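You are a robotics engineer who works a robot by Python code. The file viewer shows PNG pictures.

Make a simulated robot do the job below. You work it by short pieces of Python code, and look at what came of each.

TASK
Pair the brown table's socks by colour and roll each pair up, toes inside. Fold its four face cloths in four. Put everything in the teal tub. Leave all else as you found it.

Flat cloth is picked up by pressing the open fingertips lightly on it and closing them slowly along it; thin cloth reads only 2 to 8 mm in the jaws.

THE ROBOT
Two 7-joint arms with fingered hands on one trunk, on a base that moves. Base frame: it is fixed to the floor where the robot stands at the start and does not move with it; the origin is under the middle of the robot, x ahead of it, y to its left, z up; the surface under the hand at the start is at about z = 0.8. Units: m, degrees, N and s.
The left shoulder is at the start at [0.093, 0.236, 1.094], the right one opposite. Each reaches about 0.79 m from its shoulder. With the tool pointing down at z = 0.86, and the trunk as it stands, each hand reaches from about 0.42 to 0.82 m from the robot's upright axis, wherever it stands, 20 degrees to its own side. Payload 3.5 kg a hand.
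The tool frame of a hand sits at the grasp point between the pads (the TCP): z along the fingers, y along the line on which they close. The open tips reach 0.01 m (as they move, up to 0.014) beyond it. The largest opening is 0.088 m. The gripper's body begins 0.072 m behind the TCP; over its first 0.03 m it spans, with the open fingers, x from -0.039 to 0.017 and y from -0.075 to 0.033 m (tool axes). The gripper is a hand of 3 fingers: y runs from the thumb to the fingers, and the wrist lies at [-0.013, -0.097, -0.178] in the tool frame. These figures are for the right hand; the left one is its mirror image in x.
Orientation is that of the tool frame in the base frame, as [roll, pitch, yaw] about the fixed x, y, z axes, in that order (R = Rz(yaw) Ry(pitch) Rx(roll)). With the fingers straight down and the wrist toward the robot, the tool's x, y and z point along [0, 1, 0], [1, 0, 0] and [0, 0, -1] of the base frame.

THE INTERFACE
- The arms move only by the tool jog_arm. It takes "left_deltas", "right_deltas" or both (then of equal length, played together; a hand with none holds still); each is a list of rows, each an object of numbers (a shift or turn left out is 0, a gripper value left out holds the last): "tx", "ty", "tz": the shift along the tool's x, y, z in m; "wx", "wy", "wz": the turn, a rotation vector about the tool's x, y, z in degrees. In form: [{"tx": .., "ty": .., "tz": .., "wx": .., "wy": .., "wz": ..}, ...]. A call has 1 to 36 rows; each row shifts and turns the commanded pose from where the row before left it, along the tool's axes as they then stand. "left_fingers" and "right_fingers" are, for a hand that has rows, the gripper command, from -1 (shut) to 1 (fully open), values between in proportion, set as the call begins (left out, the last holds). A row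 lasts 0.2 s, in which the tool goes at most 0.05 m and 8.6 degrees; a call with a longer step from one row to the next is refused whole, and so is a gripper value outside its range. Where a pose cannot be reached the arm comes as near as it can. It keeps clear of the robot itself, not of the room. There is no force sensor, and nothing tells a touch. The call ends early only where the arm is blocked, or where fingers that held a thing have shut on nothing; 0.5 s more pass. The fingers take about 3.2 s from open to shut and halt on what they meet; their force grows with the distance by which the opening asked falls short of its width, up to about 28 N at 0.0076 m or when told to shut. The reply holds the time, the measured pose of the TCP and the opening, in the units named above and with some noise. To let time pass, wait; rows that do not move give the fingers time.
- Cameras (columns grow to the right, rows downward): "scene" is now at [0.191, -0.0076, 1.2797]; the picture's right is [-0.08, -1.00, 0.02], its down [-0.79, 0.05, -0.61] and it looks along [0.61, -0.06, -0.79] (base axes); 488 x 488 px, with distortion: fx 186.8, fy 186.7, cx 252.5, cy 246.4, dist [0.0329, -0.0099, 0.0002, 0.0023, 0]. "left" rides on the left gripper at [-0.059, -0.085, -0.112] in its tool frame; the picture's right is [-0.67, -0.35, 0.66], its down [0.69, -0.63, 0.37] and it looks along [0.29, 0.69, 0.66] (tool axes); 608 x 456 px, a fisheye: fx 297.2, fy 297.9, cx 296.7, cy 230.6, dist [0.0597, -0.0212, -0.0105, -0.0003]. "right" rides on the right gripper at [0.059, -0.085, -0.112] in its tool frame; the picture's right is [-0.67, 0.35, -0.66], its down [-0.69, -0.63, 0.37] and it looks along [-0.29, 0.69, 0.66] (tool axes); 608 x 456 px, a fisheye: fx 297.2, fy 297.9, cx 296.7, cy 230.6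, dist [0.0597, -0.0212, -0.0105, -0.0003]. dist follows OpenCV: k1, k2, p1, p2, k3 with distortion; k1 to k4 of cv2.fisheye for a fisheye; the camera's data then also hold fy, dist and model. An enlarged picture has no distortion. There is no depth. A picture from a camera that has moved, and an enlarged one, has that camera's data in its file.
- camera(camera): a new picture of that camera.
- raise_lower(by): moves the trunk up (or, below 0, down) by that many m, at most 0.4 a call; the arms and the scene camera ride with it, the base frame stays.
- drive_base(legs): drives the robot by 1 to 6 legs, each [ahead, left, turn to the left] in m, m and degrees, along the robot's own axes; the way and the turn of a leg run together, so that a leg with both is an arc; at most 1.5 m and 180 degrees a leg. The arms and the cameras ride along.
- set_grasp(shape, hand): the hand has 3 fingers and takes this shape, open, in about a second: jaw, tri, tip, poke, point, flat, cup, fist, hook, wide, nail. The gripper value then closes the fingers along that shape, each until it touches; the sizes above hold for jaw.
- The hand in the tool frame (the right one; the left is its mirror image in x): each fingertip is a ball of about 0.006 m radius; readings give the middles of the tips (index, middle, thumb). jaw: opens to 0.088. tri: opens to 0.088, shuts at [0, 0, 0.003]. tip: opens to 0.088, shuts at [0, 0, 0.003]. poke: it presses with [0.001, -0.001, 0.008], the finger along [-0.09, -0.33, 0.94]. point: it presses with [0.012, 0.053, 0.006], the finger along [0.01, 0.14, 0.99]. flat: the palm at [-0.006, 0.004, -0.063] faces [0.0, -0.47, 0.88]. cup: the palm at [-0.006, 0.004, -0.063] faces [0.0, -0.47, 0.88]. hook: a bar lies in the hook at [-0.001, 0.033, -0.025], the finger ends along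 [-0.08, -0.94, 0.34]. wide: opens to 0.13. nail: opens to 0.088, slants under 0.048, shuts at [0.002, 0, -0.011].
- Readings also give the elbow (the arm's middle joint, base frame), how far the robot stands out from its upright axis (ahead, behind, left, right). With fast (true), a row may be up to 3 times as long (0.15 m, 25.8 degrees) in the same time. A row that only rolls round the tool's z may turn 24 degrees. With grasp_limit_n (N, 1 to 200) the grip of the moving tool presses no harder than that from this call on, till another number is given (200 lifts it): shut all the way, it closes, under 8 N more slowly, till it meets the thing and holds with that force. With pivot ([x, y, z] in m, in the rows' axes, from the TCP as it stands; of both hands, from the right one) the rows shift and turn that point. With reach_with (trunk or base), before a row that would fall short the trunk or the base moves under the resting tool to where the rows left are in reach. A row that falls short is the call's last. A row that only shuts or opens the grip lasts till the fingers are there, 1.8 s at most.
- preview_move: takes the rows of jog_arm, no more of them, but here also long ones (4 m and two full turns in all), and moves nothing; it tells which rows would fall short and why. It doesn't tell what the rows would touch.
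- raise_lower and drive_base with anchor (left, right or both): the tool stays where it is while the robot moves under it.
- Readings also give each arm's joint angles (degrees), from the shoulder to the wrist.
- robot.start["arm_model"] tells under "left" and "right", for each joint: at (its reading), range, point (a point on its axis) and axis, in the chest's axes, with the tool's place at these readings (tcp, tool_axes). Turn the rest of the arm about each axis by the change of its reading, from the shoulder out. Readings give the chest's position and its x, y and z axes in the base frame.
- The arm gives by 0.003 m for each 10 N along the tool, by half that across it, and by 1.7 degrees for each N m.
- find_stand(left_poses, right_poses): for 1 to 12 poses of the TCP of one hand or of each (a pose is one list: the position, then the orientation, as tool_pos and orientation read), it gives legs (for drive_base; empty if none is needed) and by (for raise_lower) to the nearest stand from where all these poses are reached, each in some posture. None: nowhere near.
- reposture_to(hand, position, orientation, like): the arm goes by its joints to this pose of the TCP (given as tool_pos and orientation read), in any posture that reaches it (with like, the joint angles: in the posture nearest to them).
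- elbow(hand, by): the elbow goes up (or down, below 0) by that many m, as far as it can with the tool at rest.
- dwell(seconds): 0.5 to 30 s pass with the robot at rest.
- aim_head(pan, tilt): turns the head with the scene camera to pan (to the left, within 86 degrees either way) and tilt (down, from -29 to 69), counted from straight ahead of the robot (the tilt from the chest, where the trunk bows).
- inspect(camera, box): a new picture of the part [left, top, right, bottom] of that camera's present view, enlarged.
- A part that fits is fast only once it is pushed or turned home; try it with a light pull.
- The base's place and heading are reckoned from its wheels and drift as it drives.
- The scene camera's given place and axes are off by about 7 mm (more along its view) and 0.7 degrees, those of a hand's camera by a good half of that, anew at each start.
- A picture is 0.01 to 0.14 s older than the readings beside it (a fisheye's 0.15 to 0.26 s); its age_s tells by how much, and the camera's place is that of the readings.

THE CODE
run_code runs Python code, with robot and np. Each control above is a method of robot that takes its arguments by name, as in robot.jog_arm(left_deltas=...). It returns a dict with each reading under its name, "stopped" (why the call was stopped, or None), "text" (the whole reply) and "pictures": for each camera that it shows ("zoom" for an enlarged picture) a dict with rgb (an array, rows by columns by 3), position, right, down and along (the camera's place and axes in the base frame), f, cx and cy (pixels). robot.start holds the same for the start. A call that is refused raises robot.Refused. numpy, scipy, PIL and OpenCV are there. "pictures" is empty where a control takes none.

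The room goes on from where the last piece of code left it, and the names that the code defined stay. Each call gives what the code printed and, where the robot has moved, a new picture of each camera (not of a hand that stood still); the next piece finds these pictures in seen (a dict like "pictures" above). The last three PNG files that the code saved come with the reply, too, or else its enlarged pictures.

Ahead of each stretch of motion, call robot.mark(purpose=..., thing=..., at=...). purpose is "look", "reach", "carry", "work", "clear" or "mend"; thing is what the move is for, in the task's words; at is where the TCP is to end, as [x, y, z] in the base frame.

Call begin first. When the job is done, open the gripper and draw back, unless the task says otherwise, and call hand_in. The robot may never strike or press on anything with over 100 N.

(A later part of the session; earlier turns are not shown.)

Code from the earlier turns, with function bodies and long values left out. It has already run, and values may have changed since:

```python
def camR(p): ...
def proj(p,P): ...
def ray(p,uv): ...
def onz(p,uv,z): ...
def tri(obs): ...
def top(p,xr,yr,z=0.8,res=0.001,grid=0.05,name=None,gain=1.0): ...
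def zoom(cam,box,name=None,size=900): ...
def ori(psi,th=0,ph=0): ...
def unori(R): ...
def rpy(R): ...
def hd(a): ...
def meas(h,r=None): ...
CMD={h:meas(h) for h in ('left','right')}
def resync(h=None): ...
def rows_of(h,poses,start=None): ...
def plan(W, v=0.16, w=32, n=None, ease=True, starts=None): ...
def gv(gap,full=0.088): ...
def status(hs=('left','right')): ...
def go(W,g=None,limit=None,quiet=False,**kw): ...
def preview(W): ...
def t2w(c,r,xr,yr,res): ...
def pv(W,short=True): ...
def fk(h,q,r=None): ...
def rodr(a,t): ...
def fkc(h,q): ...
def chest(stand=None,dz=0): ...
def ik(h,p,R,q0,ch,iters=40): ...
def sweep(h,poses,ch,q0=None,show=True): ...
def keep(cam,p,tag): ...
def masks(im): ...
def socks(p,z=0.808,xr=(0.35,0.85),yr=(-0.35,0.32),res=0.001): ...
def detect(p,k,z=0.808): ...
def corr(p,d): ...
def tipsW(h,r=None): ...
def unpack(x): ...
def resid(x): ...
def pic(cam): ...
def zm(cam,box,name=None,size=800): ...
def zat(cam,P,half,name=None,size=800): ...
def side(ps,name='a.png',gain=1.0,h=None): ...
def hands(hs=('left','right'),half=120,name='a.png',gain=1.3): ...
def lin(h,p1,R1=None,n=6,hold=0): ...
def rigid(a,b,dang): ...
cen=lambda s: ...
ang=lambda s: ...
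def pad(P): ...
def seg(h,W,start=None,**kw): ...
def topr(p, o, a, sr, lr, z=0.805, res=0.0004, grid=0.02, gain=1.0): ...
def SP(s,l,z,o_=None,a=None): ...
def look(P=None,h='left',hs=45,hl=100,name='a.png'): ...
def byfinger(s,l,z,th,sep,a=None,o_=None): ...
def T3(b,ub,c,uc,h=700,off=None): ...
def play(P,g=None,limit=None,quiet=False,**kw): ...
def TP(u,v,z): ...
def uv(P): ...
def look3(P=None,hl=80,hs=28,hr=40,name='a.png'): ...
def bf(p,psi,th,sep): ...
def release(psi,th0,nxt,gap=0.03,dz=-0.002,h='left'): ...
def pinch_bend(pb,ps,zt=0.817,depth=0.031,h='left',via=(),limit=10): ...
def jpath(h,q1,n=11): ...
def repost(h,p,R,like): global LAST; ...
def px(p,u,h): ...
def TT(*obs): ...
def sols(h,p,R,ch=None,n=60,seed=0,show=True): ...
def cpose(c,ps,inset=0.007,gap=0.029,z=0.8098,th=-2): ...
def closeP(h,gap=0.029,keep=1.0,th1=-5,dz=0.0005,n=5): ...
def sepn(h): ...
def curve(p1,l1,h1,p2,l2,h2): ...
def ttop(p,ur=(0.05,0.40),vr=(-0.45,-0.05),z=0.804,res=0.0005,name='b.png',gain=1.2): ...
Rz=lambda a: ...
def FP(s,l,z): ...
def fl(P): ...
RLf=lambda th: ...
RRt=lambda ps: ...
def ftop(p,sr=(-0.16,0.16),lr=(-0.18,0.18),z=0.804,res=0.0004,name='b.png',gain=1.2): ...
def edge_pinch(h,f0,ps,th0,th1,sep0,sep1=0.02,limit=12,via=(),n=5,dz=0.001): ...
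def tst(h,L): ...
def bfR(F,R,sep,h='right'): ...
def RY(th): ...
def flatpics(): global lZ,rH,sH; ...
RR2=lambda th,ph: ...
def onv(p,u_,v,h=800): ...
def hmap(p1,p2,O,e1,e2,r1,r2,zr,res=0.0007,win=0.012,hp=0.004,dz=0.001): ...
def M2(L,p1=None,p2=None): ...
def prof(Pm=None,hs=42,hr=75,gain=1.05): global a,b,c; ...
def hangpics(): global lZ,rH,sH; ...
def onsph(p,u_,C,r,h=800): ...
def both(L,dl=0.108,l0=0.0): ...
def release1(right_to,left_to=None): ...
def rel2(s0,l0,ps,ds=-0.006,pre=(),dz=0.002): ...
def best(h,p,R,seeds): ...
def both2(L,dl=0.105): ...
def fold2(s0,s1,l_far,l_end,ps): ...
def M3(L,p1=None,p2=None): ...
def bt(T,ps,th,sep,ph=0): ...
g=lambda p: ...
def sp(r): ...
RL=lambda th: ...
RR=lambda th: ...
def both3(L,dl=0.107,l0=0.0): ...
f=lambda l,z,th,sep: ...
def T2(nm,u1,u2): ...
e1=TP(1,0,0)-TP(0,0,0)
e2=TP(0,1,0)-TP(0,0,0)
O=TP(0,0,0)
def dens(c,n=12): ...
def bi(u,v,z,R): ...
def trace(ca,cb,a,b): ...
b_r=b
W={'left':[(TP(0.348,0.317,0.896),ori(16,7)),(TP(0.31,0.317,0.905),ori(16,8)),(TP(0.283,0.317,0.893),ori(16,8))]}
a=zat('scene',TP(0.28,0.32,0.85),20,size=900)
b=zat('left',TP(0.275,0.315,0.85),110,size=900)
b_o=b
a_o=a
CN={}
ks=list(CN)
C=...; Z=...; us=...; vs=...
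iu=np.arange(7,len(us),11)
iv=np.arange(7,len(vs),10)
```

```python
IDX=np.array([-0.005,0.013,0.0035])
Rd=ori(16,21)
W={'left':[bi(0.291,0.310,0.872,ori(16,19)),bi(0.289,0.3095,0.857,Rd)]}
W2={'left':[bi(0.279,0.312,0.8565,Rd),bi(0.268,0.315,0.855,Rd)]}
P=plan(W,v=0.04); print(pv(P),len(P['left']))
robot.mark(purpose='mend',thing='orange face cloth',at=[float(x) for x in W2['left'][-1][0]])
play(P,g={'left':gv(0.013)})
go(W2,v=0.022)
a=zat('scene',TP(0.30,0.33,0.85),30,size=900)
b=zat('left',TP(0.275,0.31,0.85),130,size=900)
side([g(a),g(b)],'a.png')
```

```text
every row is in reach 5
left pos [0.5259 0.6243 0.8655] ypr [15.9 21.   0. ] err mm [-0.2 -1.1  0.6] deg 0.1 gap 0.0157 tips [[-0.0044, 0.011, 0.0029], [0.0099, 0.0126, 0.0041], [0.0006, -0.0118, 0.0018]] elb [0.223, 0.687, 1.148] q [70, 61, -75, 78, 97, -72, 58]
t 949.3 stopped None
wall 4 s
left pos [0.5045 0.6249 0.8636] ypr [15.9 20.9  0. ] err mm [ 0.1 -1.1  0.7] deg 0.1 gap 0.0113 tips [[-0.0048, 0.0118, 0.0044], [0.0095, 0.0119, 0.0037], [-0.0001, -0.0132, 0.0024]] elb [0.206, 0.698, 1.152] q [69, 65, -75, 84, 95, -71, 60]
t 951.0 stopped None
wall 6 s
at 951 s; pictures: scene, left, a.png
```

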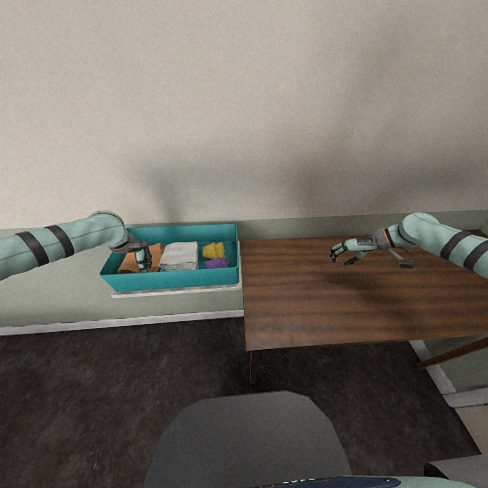

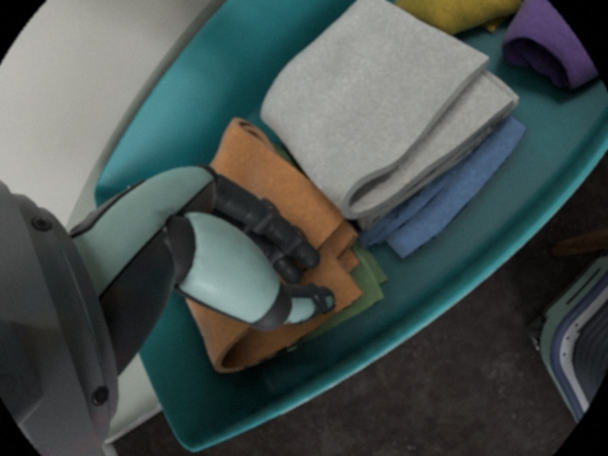

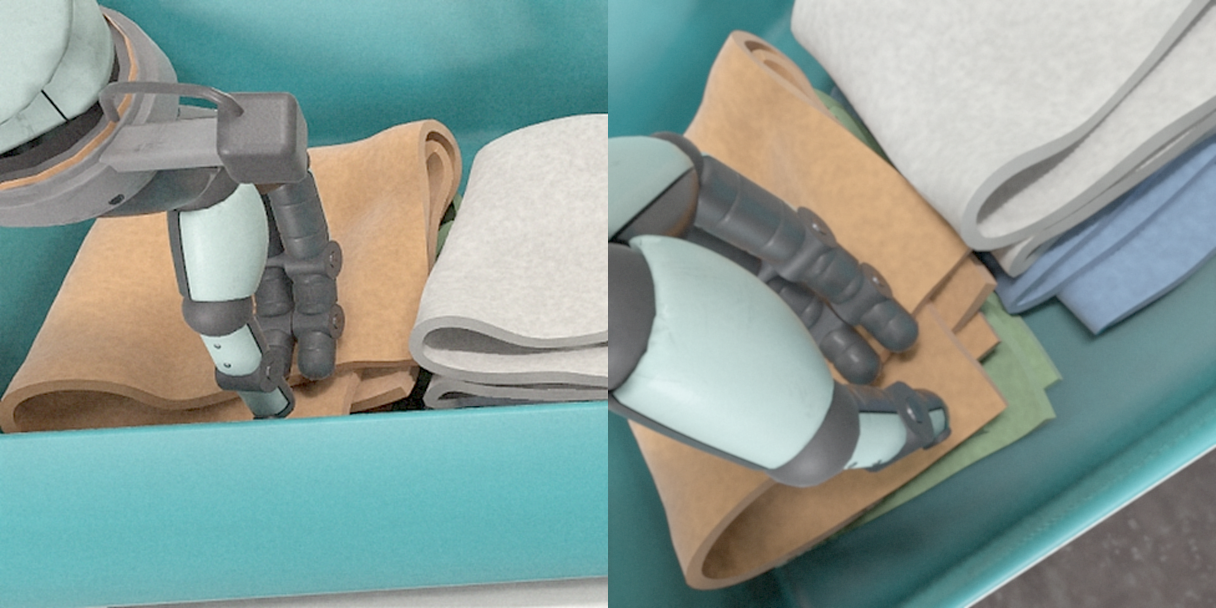

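```python
print('c1',np.round(uv(onz(b,(362,252),0.847)),3))
IDX=np.array([-0.0048,0.0118,0.004])
W={'left':[bi(0.272,0.314,0.864,Rd),bi(0.287,0.310,0.865,Rd),bi(0.290,0.3095,0.8525,Rd)]}
W2={'left':[bi(0.280,0.312,0.852,Rd),bi(0.270,0.3145,0.851,Rd)]}
robot.mark(purpose='mend',thing='orange face cloth',at=[float(x) for x in W2['left'][-1][0]])
go(W,v=0.05)
go(W2,v=0.02)
a=zat('scene',TP(0.30,0.33,0.85),30,size=900)
b=zat('left',TP(0.275,0.31,0.85),130,size=900)
side([g(a),g(b)],'a.png')
```

```text
c1 [[0.273 0.288]]
left pos [0.5283 0.6248 0.8604] ypr [15.9 21.   0. ] err mm [-0.1 -1.  -0.1] deg 0.1 gap 0.0113 tips [[-0.0048, 0.0118, 0.0044], [0.0095, 0.0119, 0.0037], [-0.0001, -0.0132, 0.0024]] elb [0.225, 0.685, 1.144] q [70, 60, -74, 76, 97, -72, 57]
t 952.3 stopped None
wall 8 s
left pos [0.5076 0.6247 0.8589] ypr [15.9 20.9  0. ] err mm [-0.2 -1.4 -0.1] deg 0.1 gap 0.0113 tips [[-0.0048, 0.0118, 0.0044], [0.0095, 0.0119, 0.0037], [-0.0001, -0.0132, 0.0024]] elb [0.209, 0.696, 1.148] q [68, 64, -74, 83, 95, -71, 60]
t 954.0 stopped None
wall 11 s
at 954 s; pictures: scene, left, a.png
```

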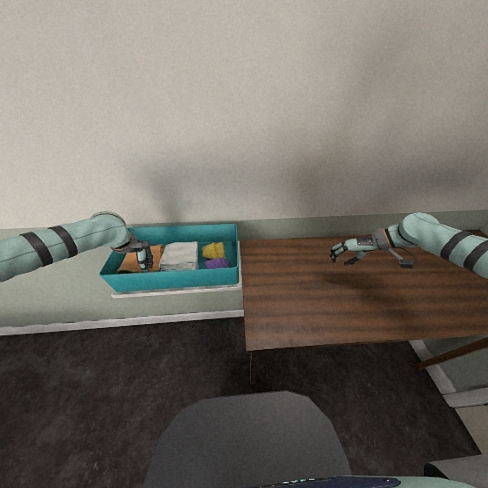

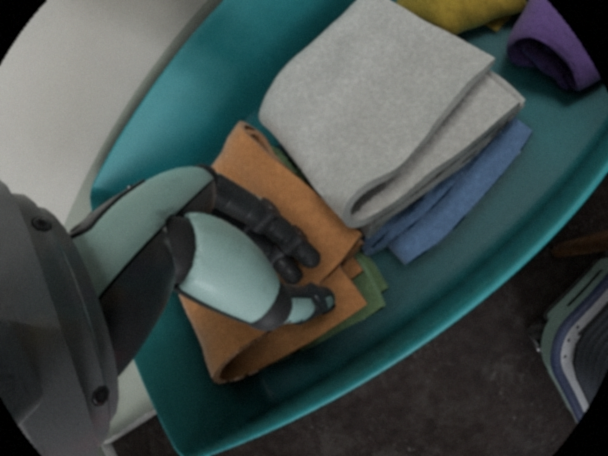

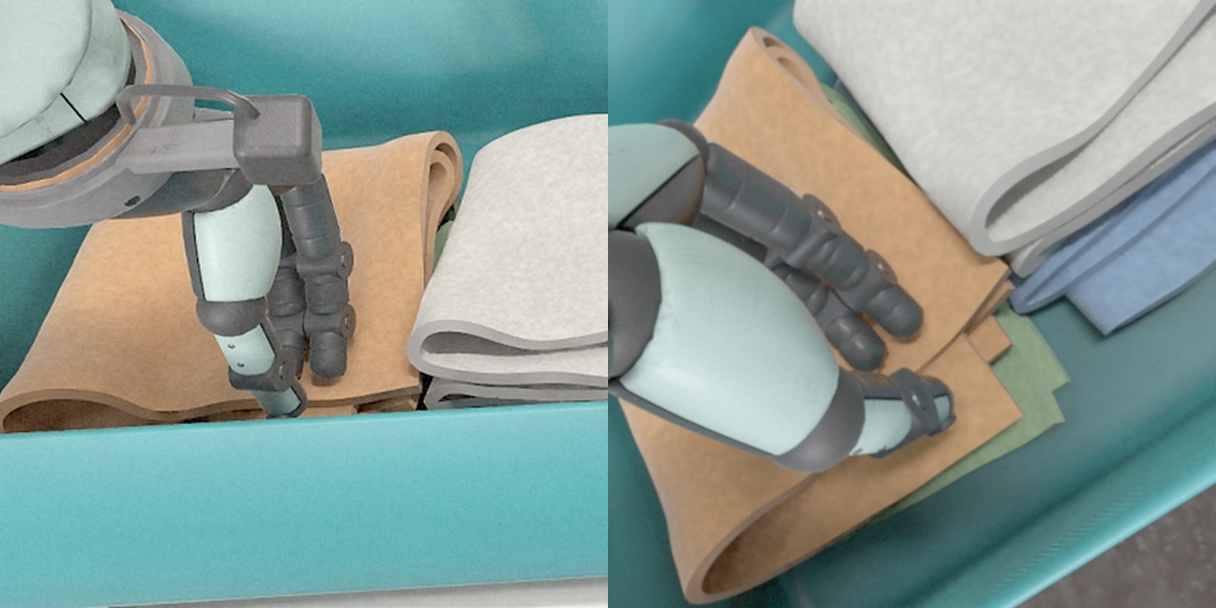

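```python
CN={k:onz(b,q_,z_) for k,(q_,z_) in {'c1':((402,267),0.847),'c3':((407,287),0.839),'c4':((403,344),0.834),'c2':((413,415),0.839)}.items()}
CN={k:np.ravel(v_) for k,v_ in CN.items()}
for k in CN: print(k,np.round(uv(CN[k])[0],3))
print({i+j:round(float(np.linalg.norm(CN[i]-CN[j])),3) for i in CN for j in CN if i<j})
print('g',np.round(uv(onz(b,(456,421),0.817)),3))
```

```text
c1 [0.263 0.284]
c3 [0.26  0.287]
c4 [0.25  0.299]
c2 [0.234 0.307]
{'c1c3': 0.009, 'c1c4': 0.024, 'c1c2': 0.038, 'c3c4': 0.016, 'c2c3': 0.033, 'c2c4': 0.019}
g [[0.227 0.304]]
at 954 s; pictures: none, as the robot has not moved
```

```python
W2={'left':[bi(0.2655,0.3275,0.8502,Rd)]}
robot.mark(purpose='mend',thing='orange face cloth',at=[float(x) for x in W2['left'][-1][0]])
go(W2,v=0.02)
a=zat('scene',TP(0.30,0.33,0.85),30,size=900)
b=zat('left',TP(0.275,0.31,0.85),130,size=900)
side([g(a),g(b)],'a.png')
```

```text
left pos [0.501  0.6364 0.8587] ypr [15.9 20.9  0. ] err mm [ 0.5 -1.4  0.5] deg 0.1 gap 0.0113 tips [[-0.0048, 0.0118, 0.0044], [0.0095, 0.0119, 0.0037], [-0.0001, -0.0132, 0.0024]] elb [0.201, 0.701, 1.1491] q [67, 65, -74, 83, 95, -70, 58]
t 955.1 stopped None
wall 6 s
at 955 s; pictures: scene, left, a.png
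```

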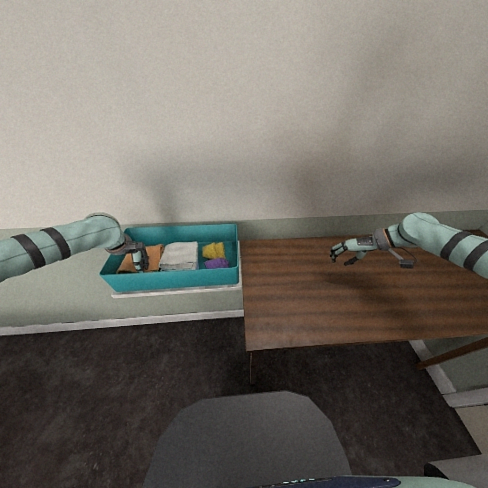

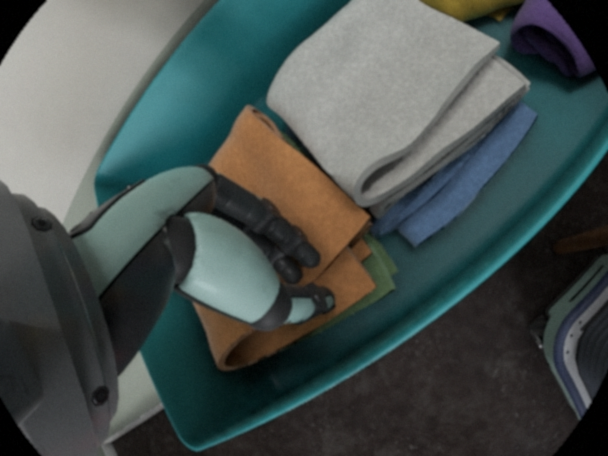

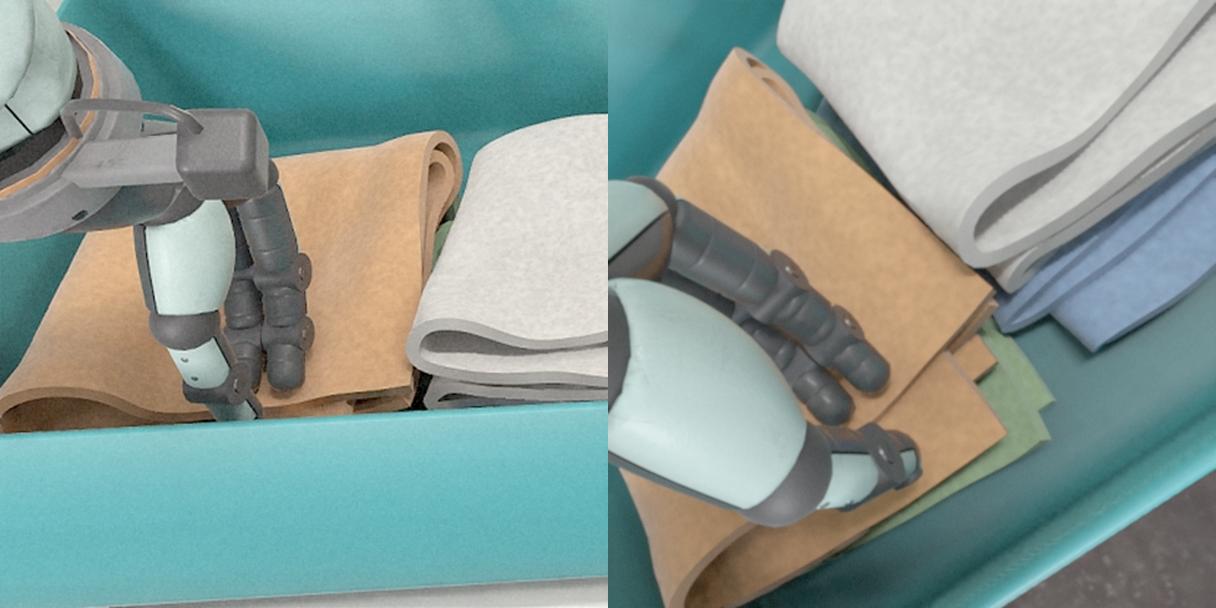

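```python
b_d=b
p_=CMD['left'][0]; u_,v_=uv(p_)[0]
W={'left':[(TP(u_+0.004,v_,0.89),Rd),(TP(u_+0.008,v_-0.01,0.985),ori(16,12))]}
P=plan(W,v=0.12); print(pv(P))
robot.mark(purpose='clear',thing='orange face cloth',at=[float(x) for x in W['left'][-1][0]])
play(P)
a=zat('scene',TP(0.31,0.22,0.85),75,size=900)
b=zat('left',TP(0.29,0.30,0.85),115,size=900)
side([g(a),g(b)],'a.png')
```

```text
every row is in reach
left pos [0.5109 0.6291 0.9853] ypr [15.9 12.1  0. ] err mm [ 0.1 -1.   0.3] deg 0.1 gap 0.0113 tips [[-0.0048, 0.0118, 0.0044], [0.0095, 0.0119, 0.0037], [-0.0001, -0.0132, 0.0024]] elb [0.177, 0.715, 1.212] q [78, 76, -72, 96, 99, -76, 66]
t 957.1 stopped None
wall 6 s
at 957 s; pictures: scene, left, a.png
```

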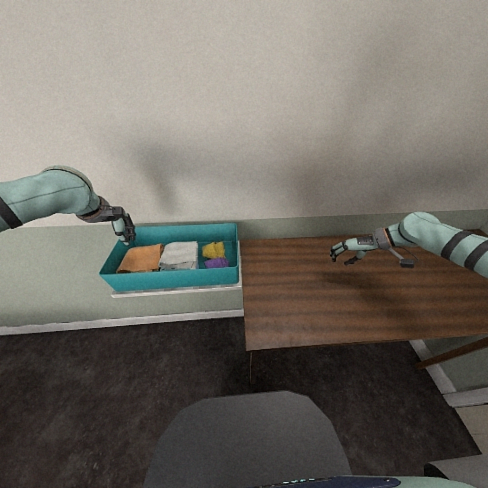

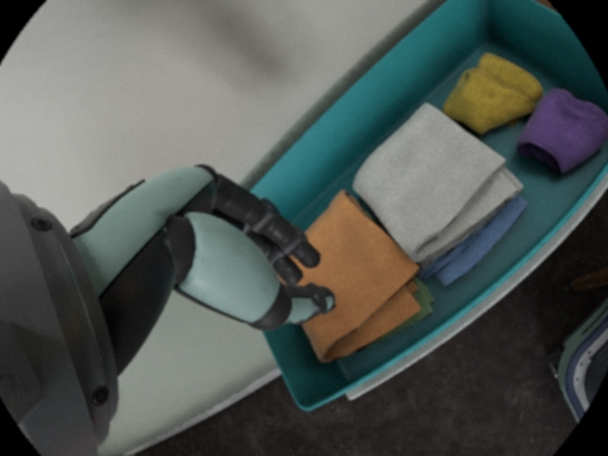

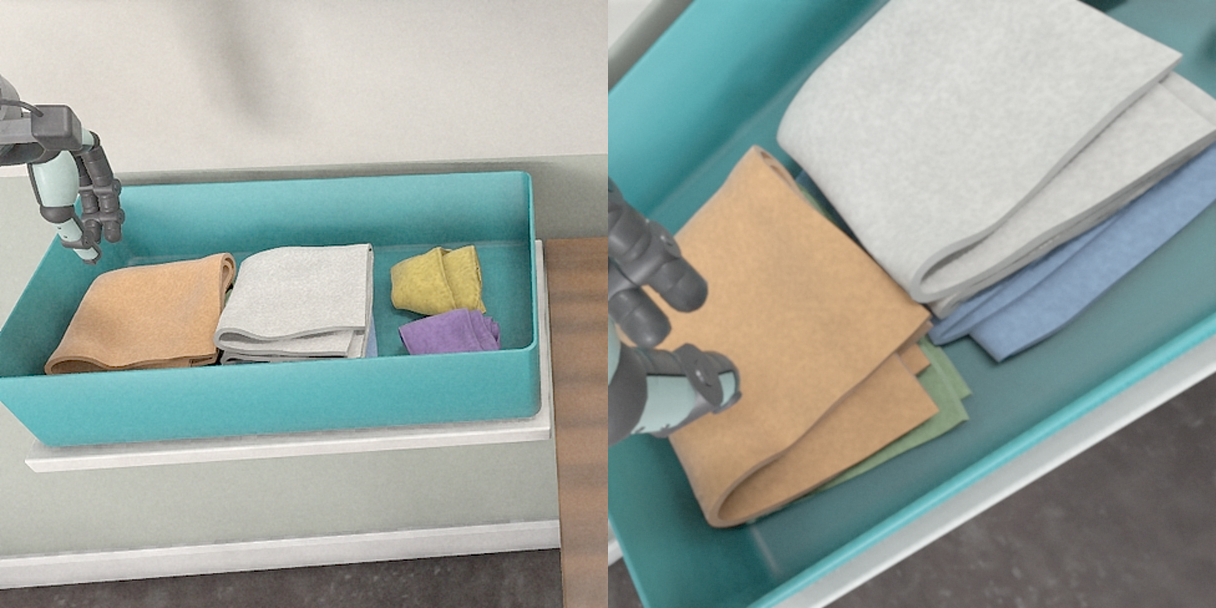

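```python
b_f=b
CN={}
for k,(q1,q2) in {'c1':((383,289),(321,314)),'c3':((390,306),(323,324)),'c4':((389,362),(322,366)),'c2':((398,433),(331,410))}.items():
    r_=TT((b_d,q1,608),(b_f,q2,608)); CN[k]=r_[0]
    print(k,np.round(uv(r_[0])[0],3),round(r_[0][2],3),round(r_[1]*1000,1))
print({i+j:round(float(np.linalg.norm(CN[i]-CN[j])),3) for i in CN for j in CN if i<j})
z1=zat('left',TP(0.29,0.21,0.86),85,size=900)
z2=zat('left',TP(0.32,0.08,0.84),80,size=900)
side([g(z1),g(z2)],'a.png')
z3=zat('scene',TP(0.32,0.08,0.84),26,size=900)
z4=zat('scene',TP(0.25,-0.45,0.80),125,size=900)
side([g(z3),g(z4)],'b.png')
```

```text
c1 [0.269 0.289] 0.828 1.3
c3 [0.269 0.293] 0.812 1.3
c4 [0.251 0.301] 0.834 0.4
c2 [0.231 0.303] 0.868 0.5
{'c1c3': 0.017, 'c1c4': 0.022, 'c1c2': 0.056, 'c3c4': 0.029, 'c2c3': 0.068, 'c2c4': 0.039}
at 957 s; pictures: a.png, b.png
```

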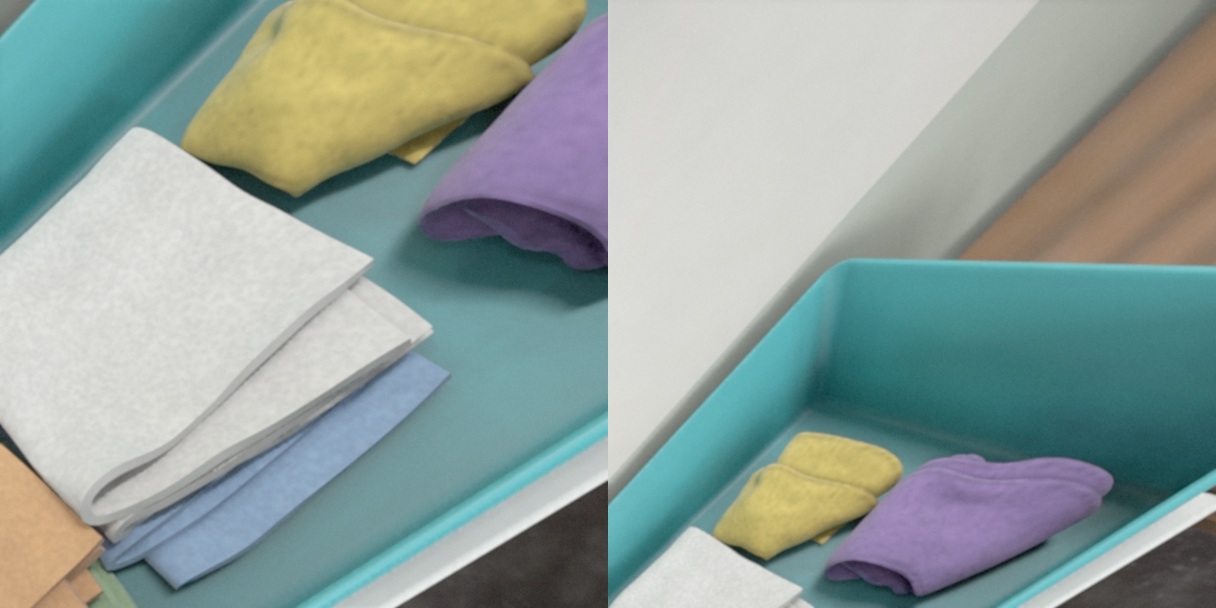

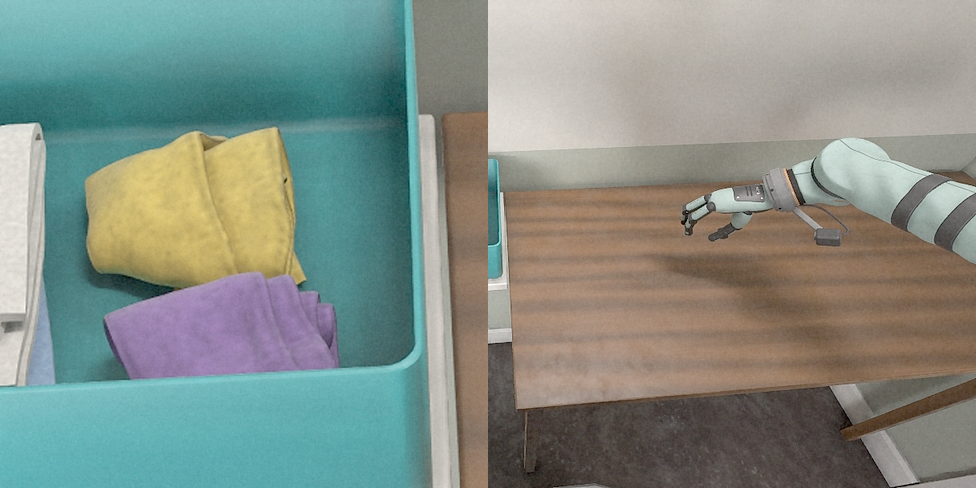

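```python
W={'left':[(TP(0.185,0.335,1.02),ori(14,8))],'right':[(TP(0.14,-0.35,0.985),CMD['right'][1])]}
P=plan(W,v=0.06); t_=pv(P); print(t_,len(P['left']))
if t_.startswith('every'):
    robot.mark(purpose='clear',thing='teal tub',at=[float(x) for x in W['left'][-1][0]])
    play(P,g={'left':1,'right':1},limit=200)
    a=zat('scene',TP(0.31,0.22,0.85),75,size=900)
    b=zat('left',TP(0.29,0.30,0.85),85,size=900)
    side([g(a),g(b)],'a.png')
```

```text
every row is in reach 11
left pos [0.4308 0.6242 1.0198] ypr [13.9  8.3 -0.1] err mm [-0.1 -0.8 -0.2] deg 0.3 gap 0.0829 tips [[-0.005, 0.0495, 0.0025], [0.0089, 0.05, 0.0032], [-0.0003, -0.05, 0.0015]] elb [0.095, 0.734, 1.246] q [76, 93, -69, 118, 98, -73, 70]
right pos [ 0.5415 -0.054   0.9843] ypr [ 84.3 -11.9  -0. ] err mm [ 0.4 -1.5 -0.7] deg 0.1 gap 0.0818 tips [[0.0046, 0.0472, 0.0026], [-0.0085, 0.0495, 0.003], [-0.0001, -0.0505, 0.0014]] elb [0.282, -0.296, 1.209] q [35, 97, -41, 101, 162, -64, -60]
t 959.8 stopped None
wall 3 s
at 960 s; pictures: scene, right, left, a.png
```

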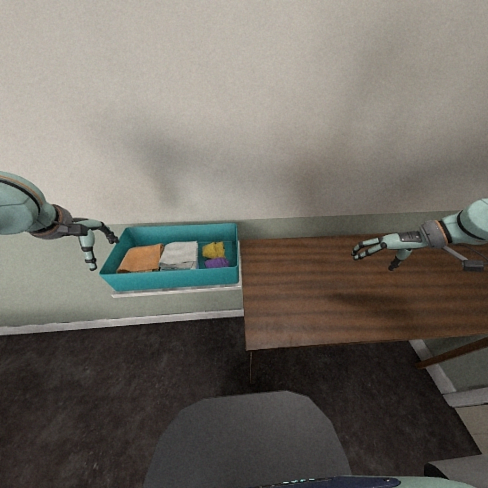

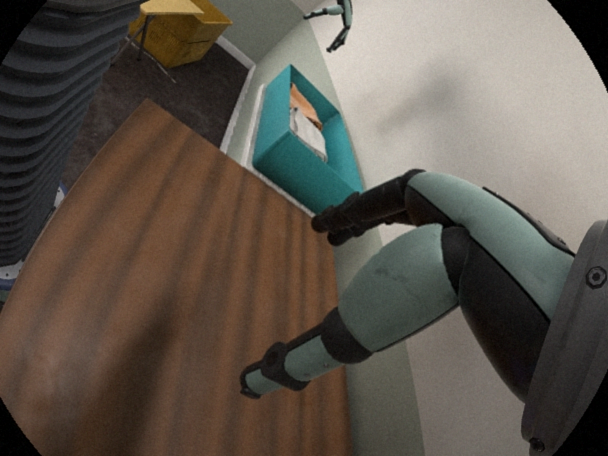

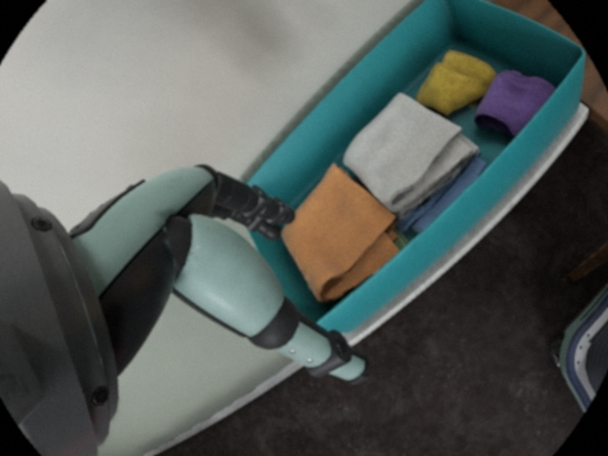

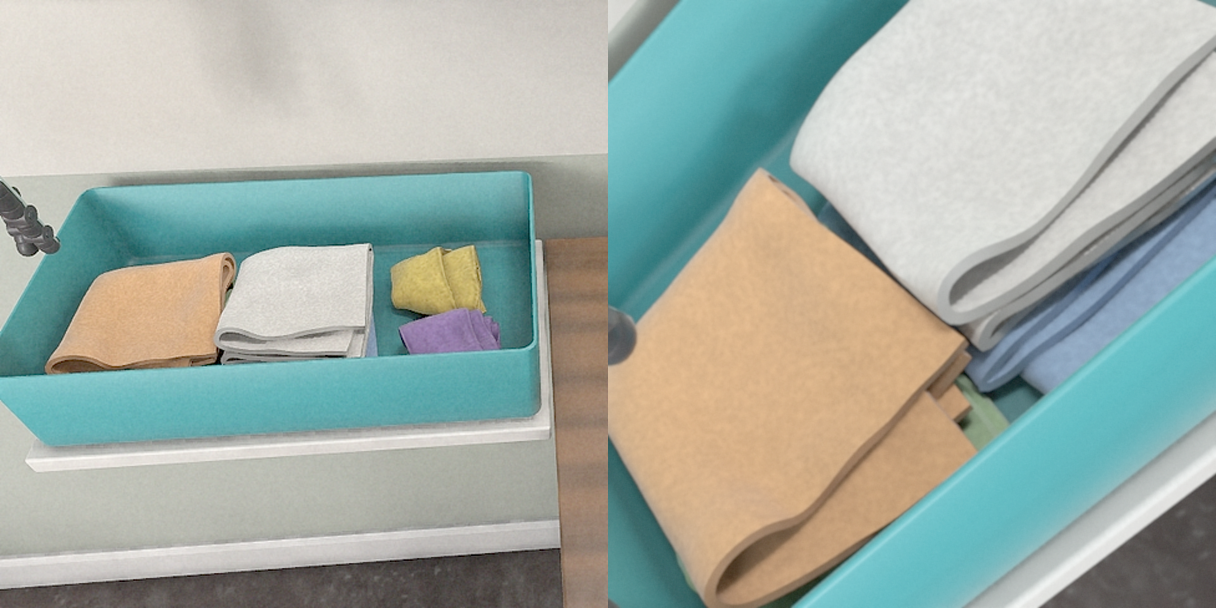

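```python
CN={}
for k,(q1,q2) in {'c1':((321,314),(357,338)),'c3':((323,324),(362,354)),'c4':((322,366),(362,402)),'c2':((331,410),(369,452))}.items():
    r_=TT((b_f,q1,608),(b,q2,608)); CN[k]=r_[0]
    print(k,np.round(uv(r_[0])[0],3),round(r_[0][2],3),round(r_[1]*1000,1))
print({i+j:round(float(np.linalg.norm(CN[i]-CN[j])),3) for i in CN for j in CN if i<j})
s0=robot.start['pictures']['scene'] if 'pictures' in robot.start else None
z4=zm('scene',[230,150,488,408],None,800)
side([g(s0),g(z4)],'b.png')
```

```text
c1 [0.265 0.286] 0.846 0.5
c3 [0.263 0.288] 0.839 0.5
c4 [0.25  0.299] 0.838 0.6
c2 [0.235 0.308] 0.838 0.1
{'c1c3': 0.008, 'c1c4': 0.022, 'c1c2': 0.038, 'c3c4': 0.017, 'c2c3': 0.034, 'c2c4': 0.017}
at 962 s; pictures: b.png
```

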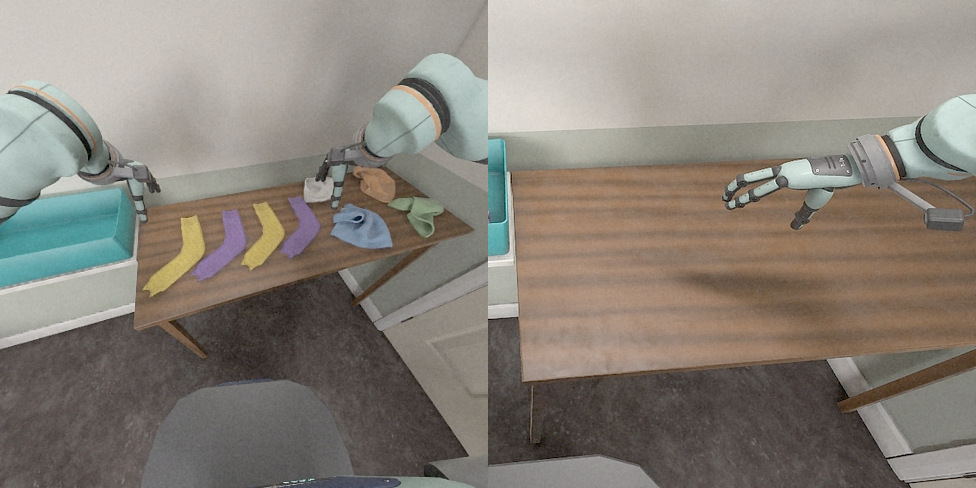

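Request:
hand_in()

```text
Handed in.
```

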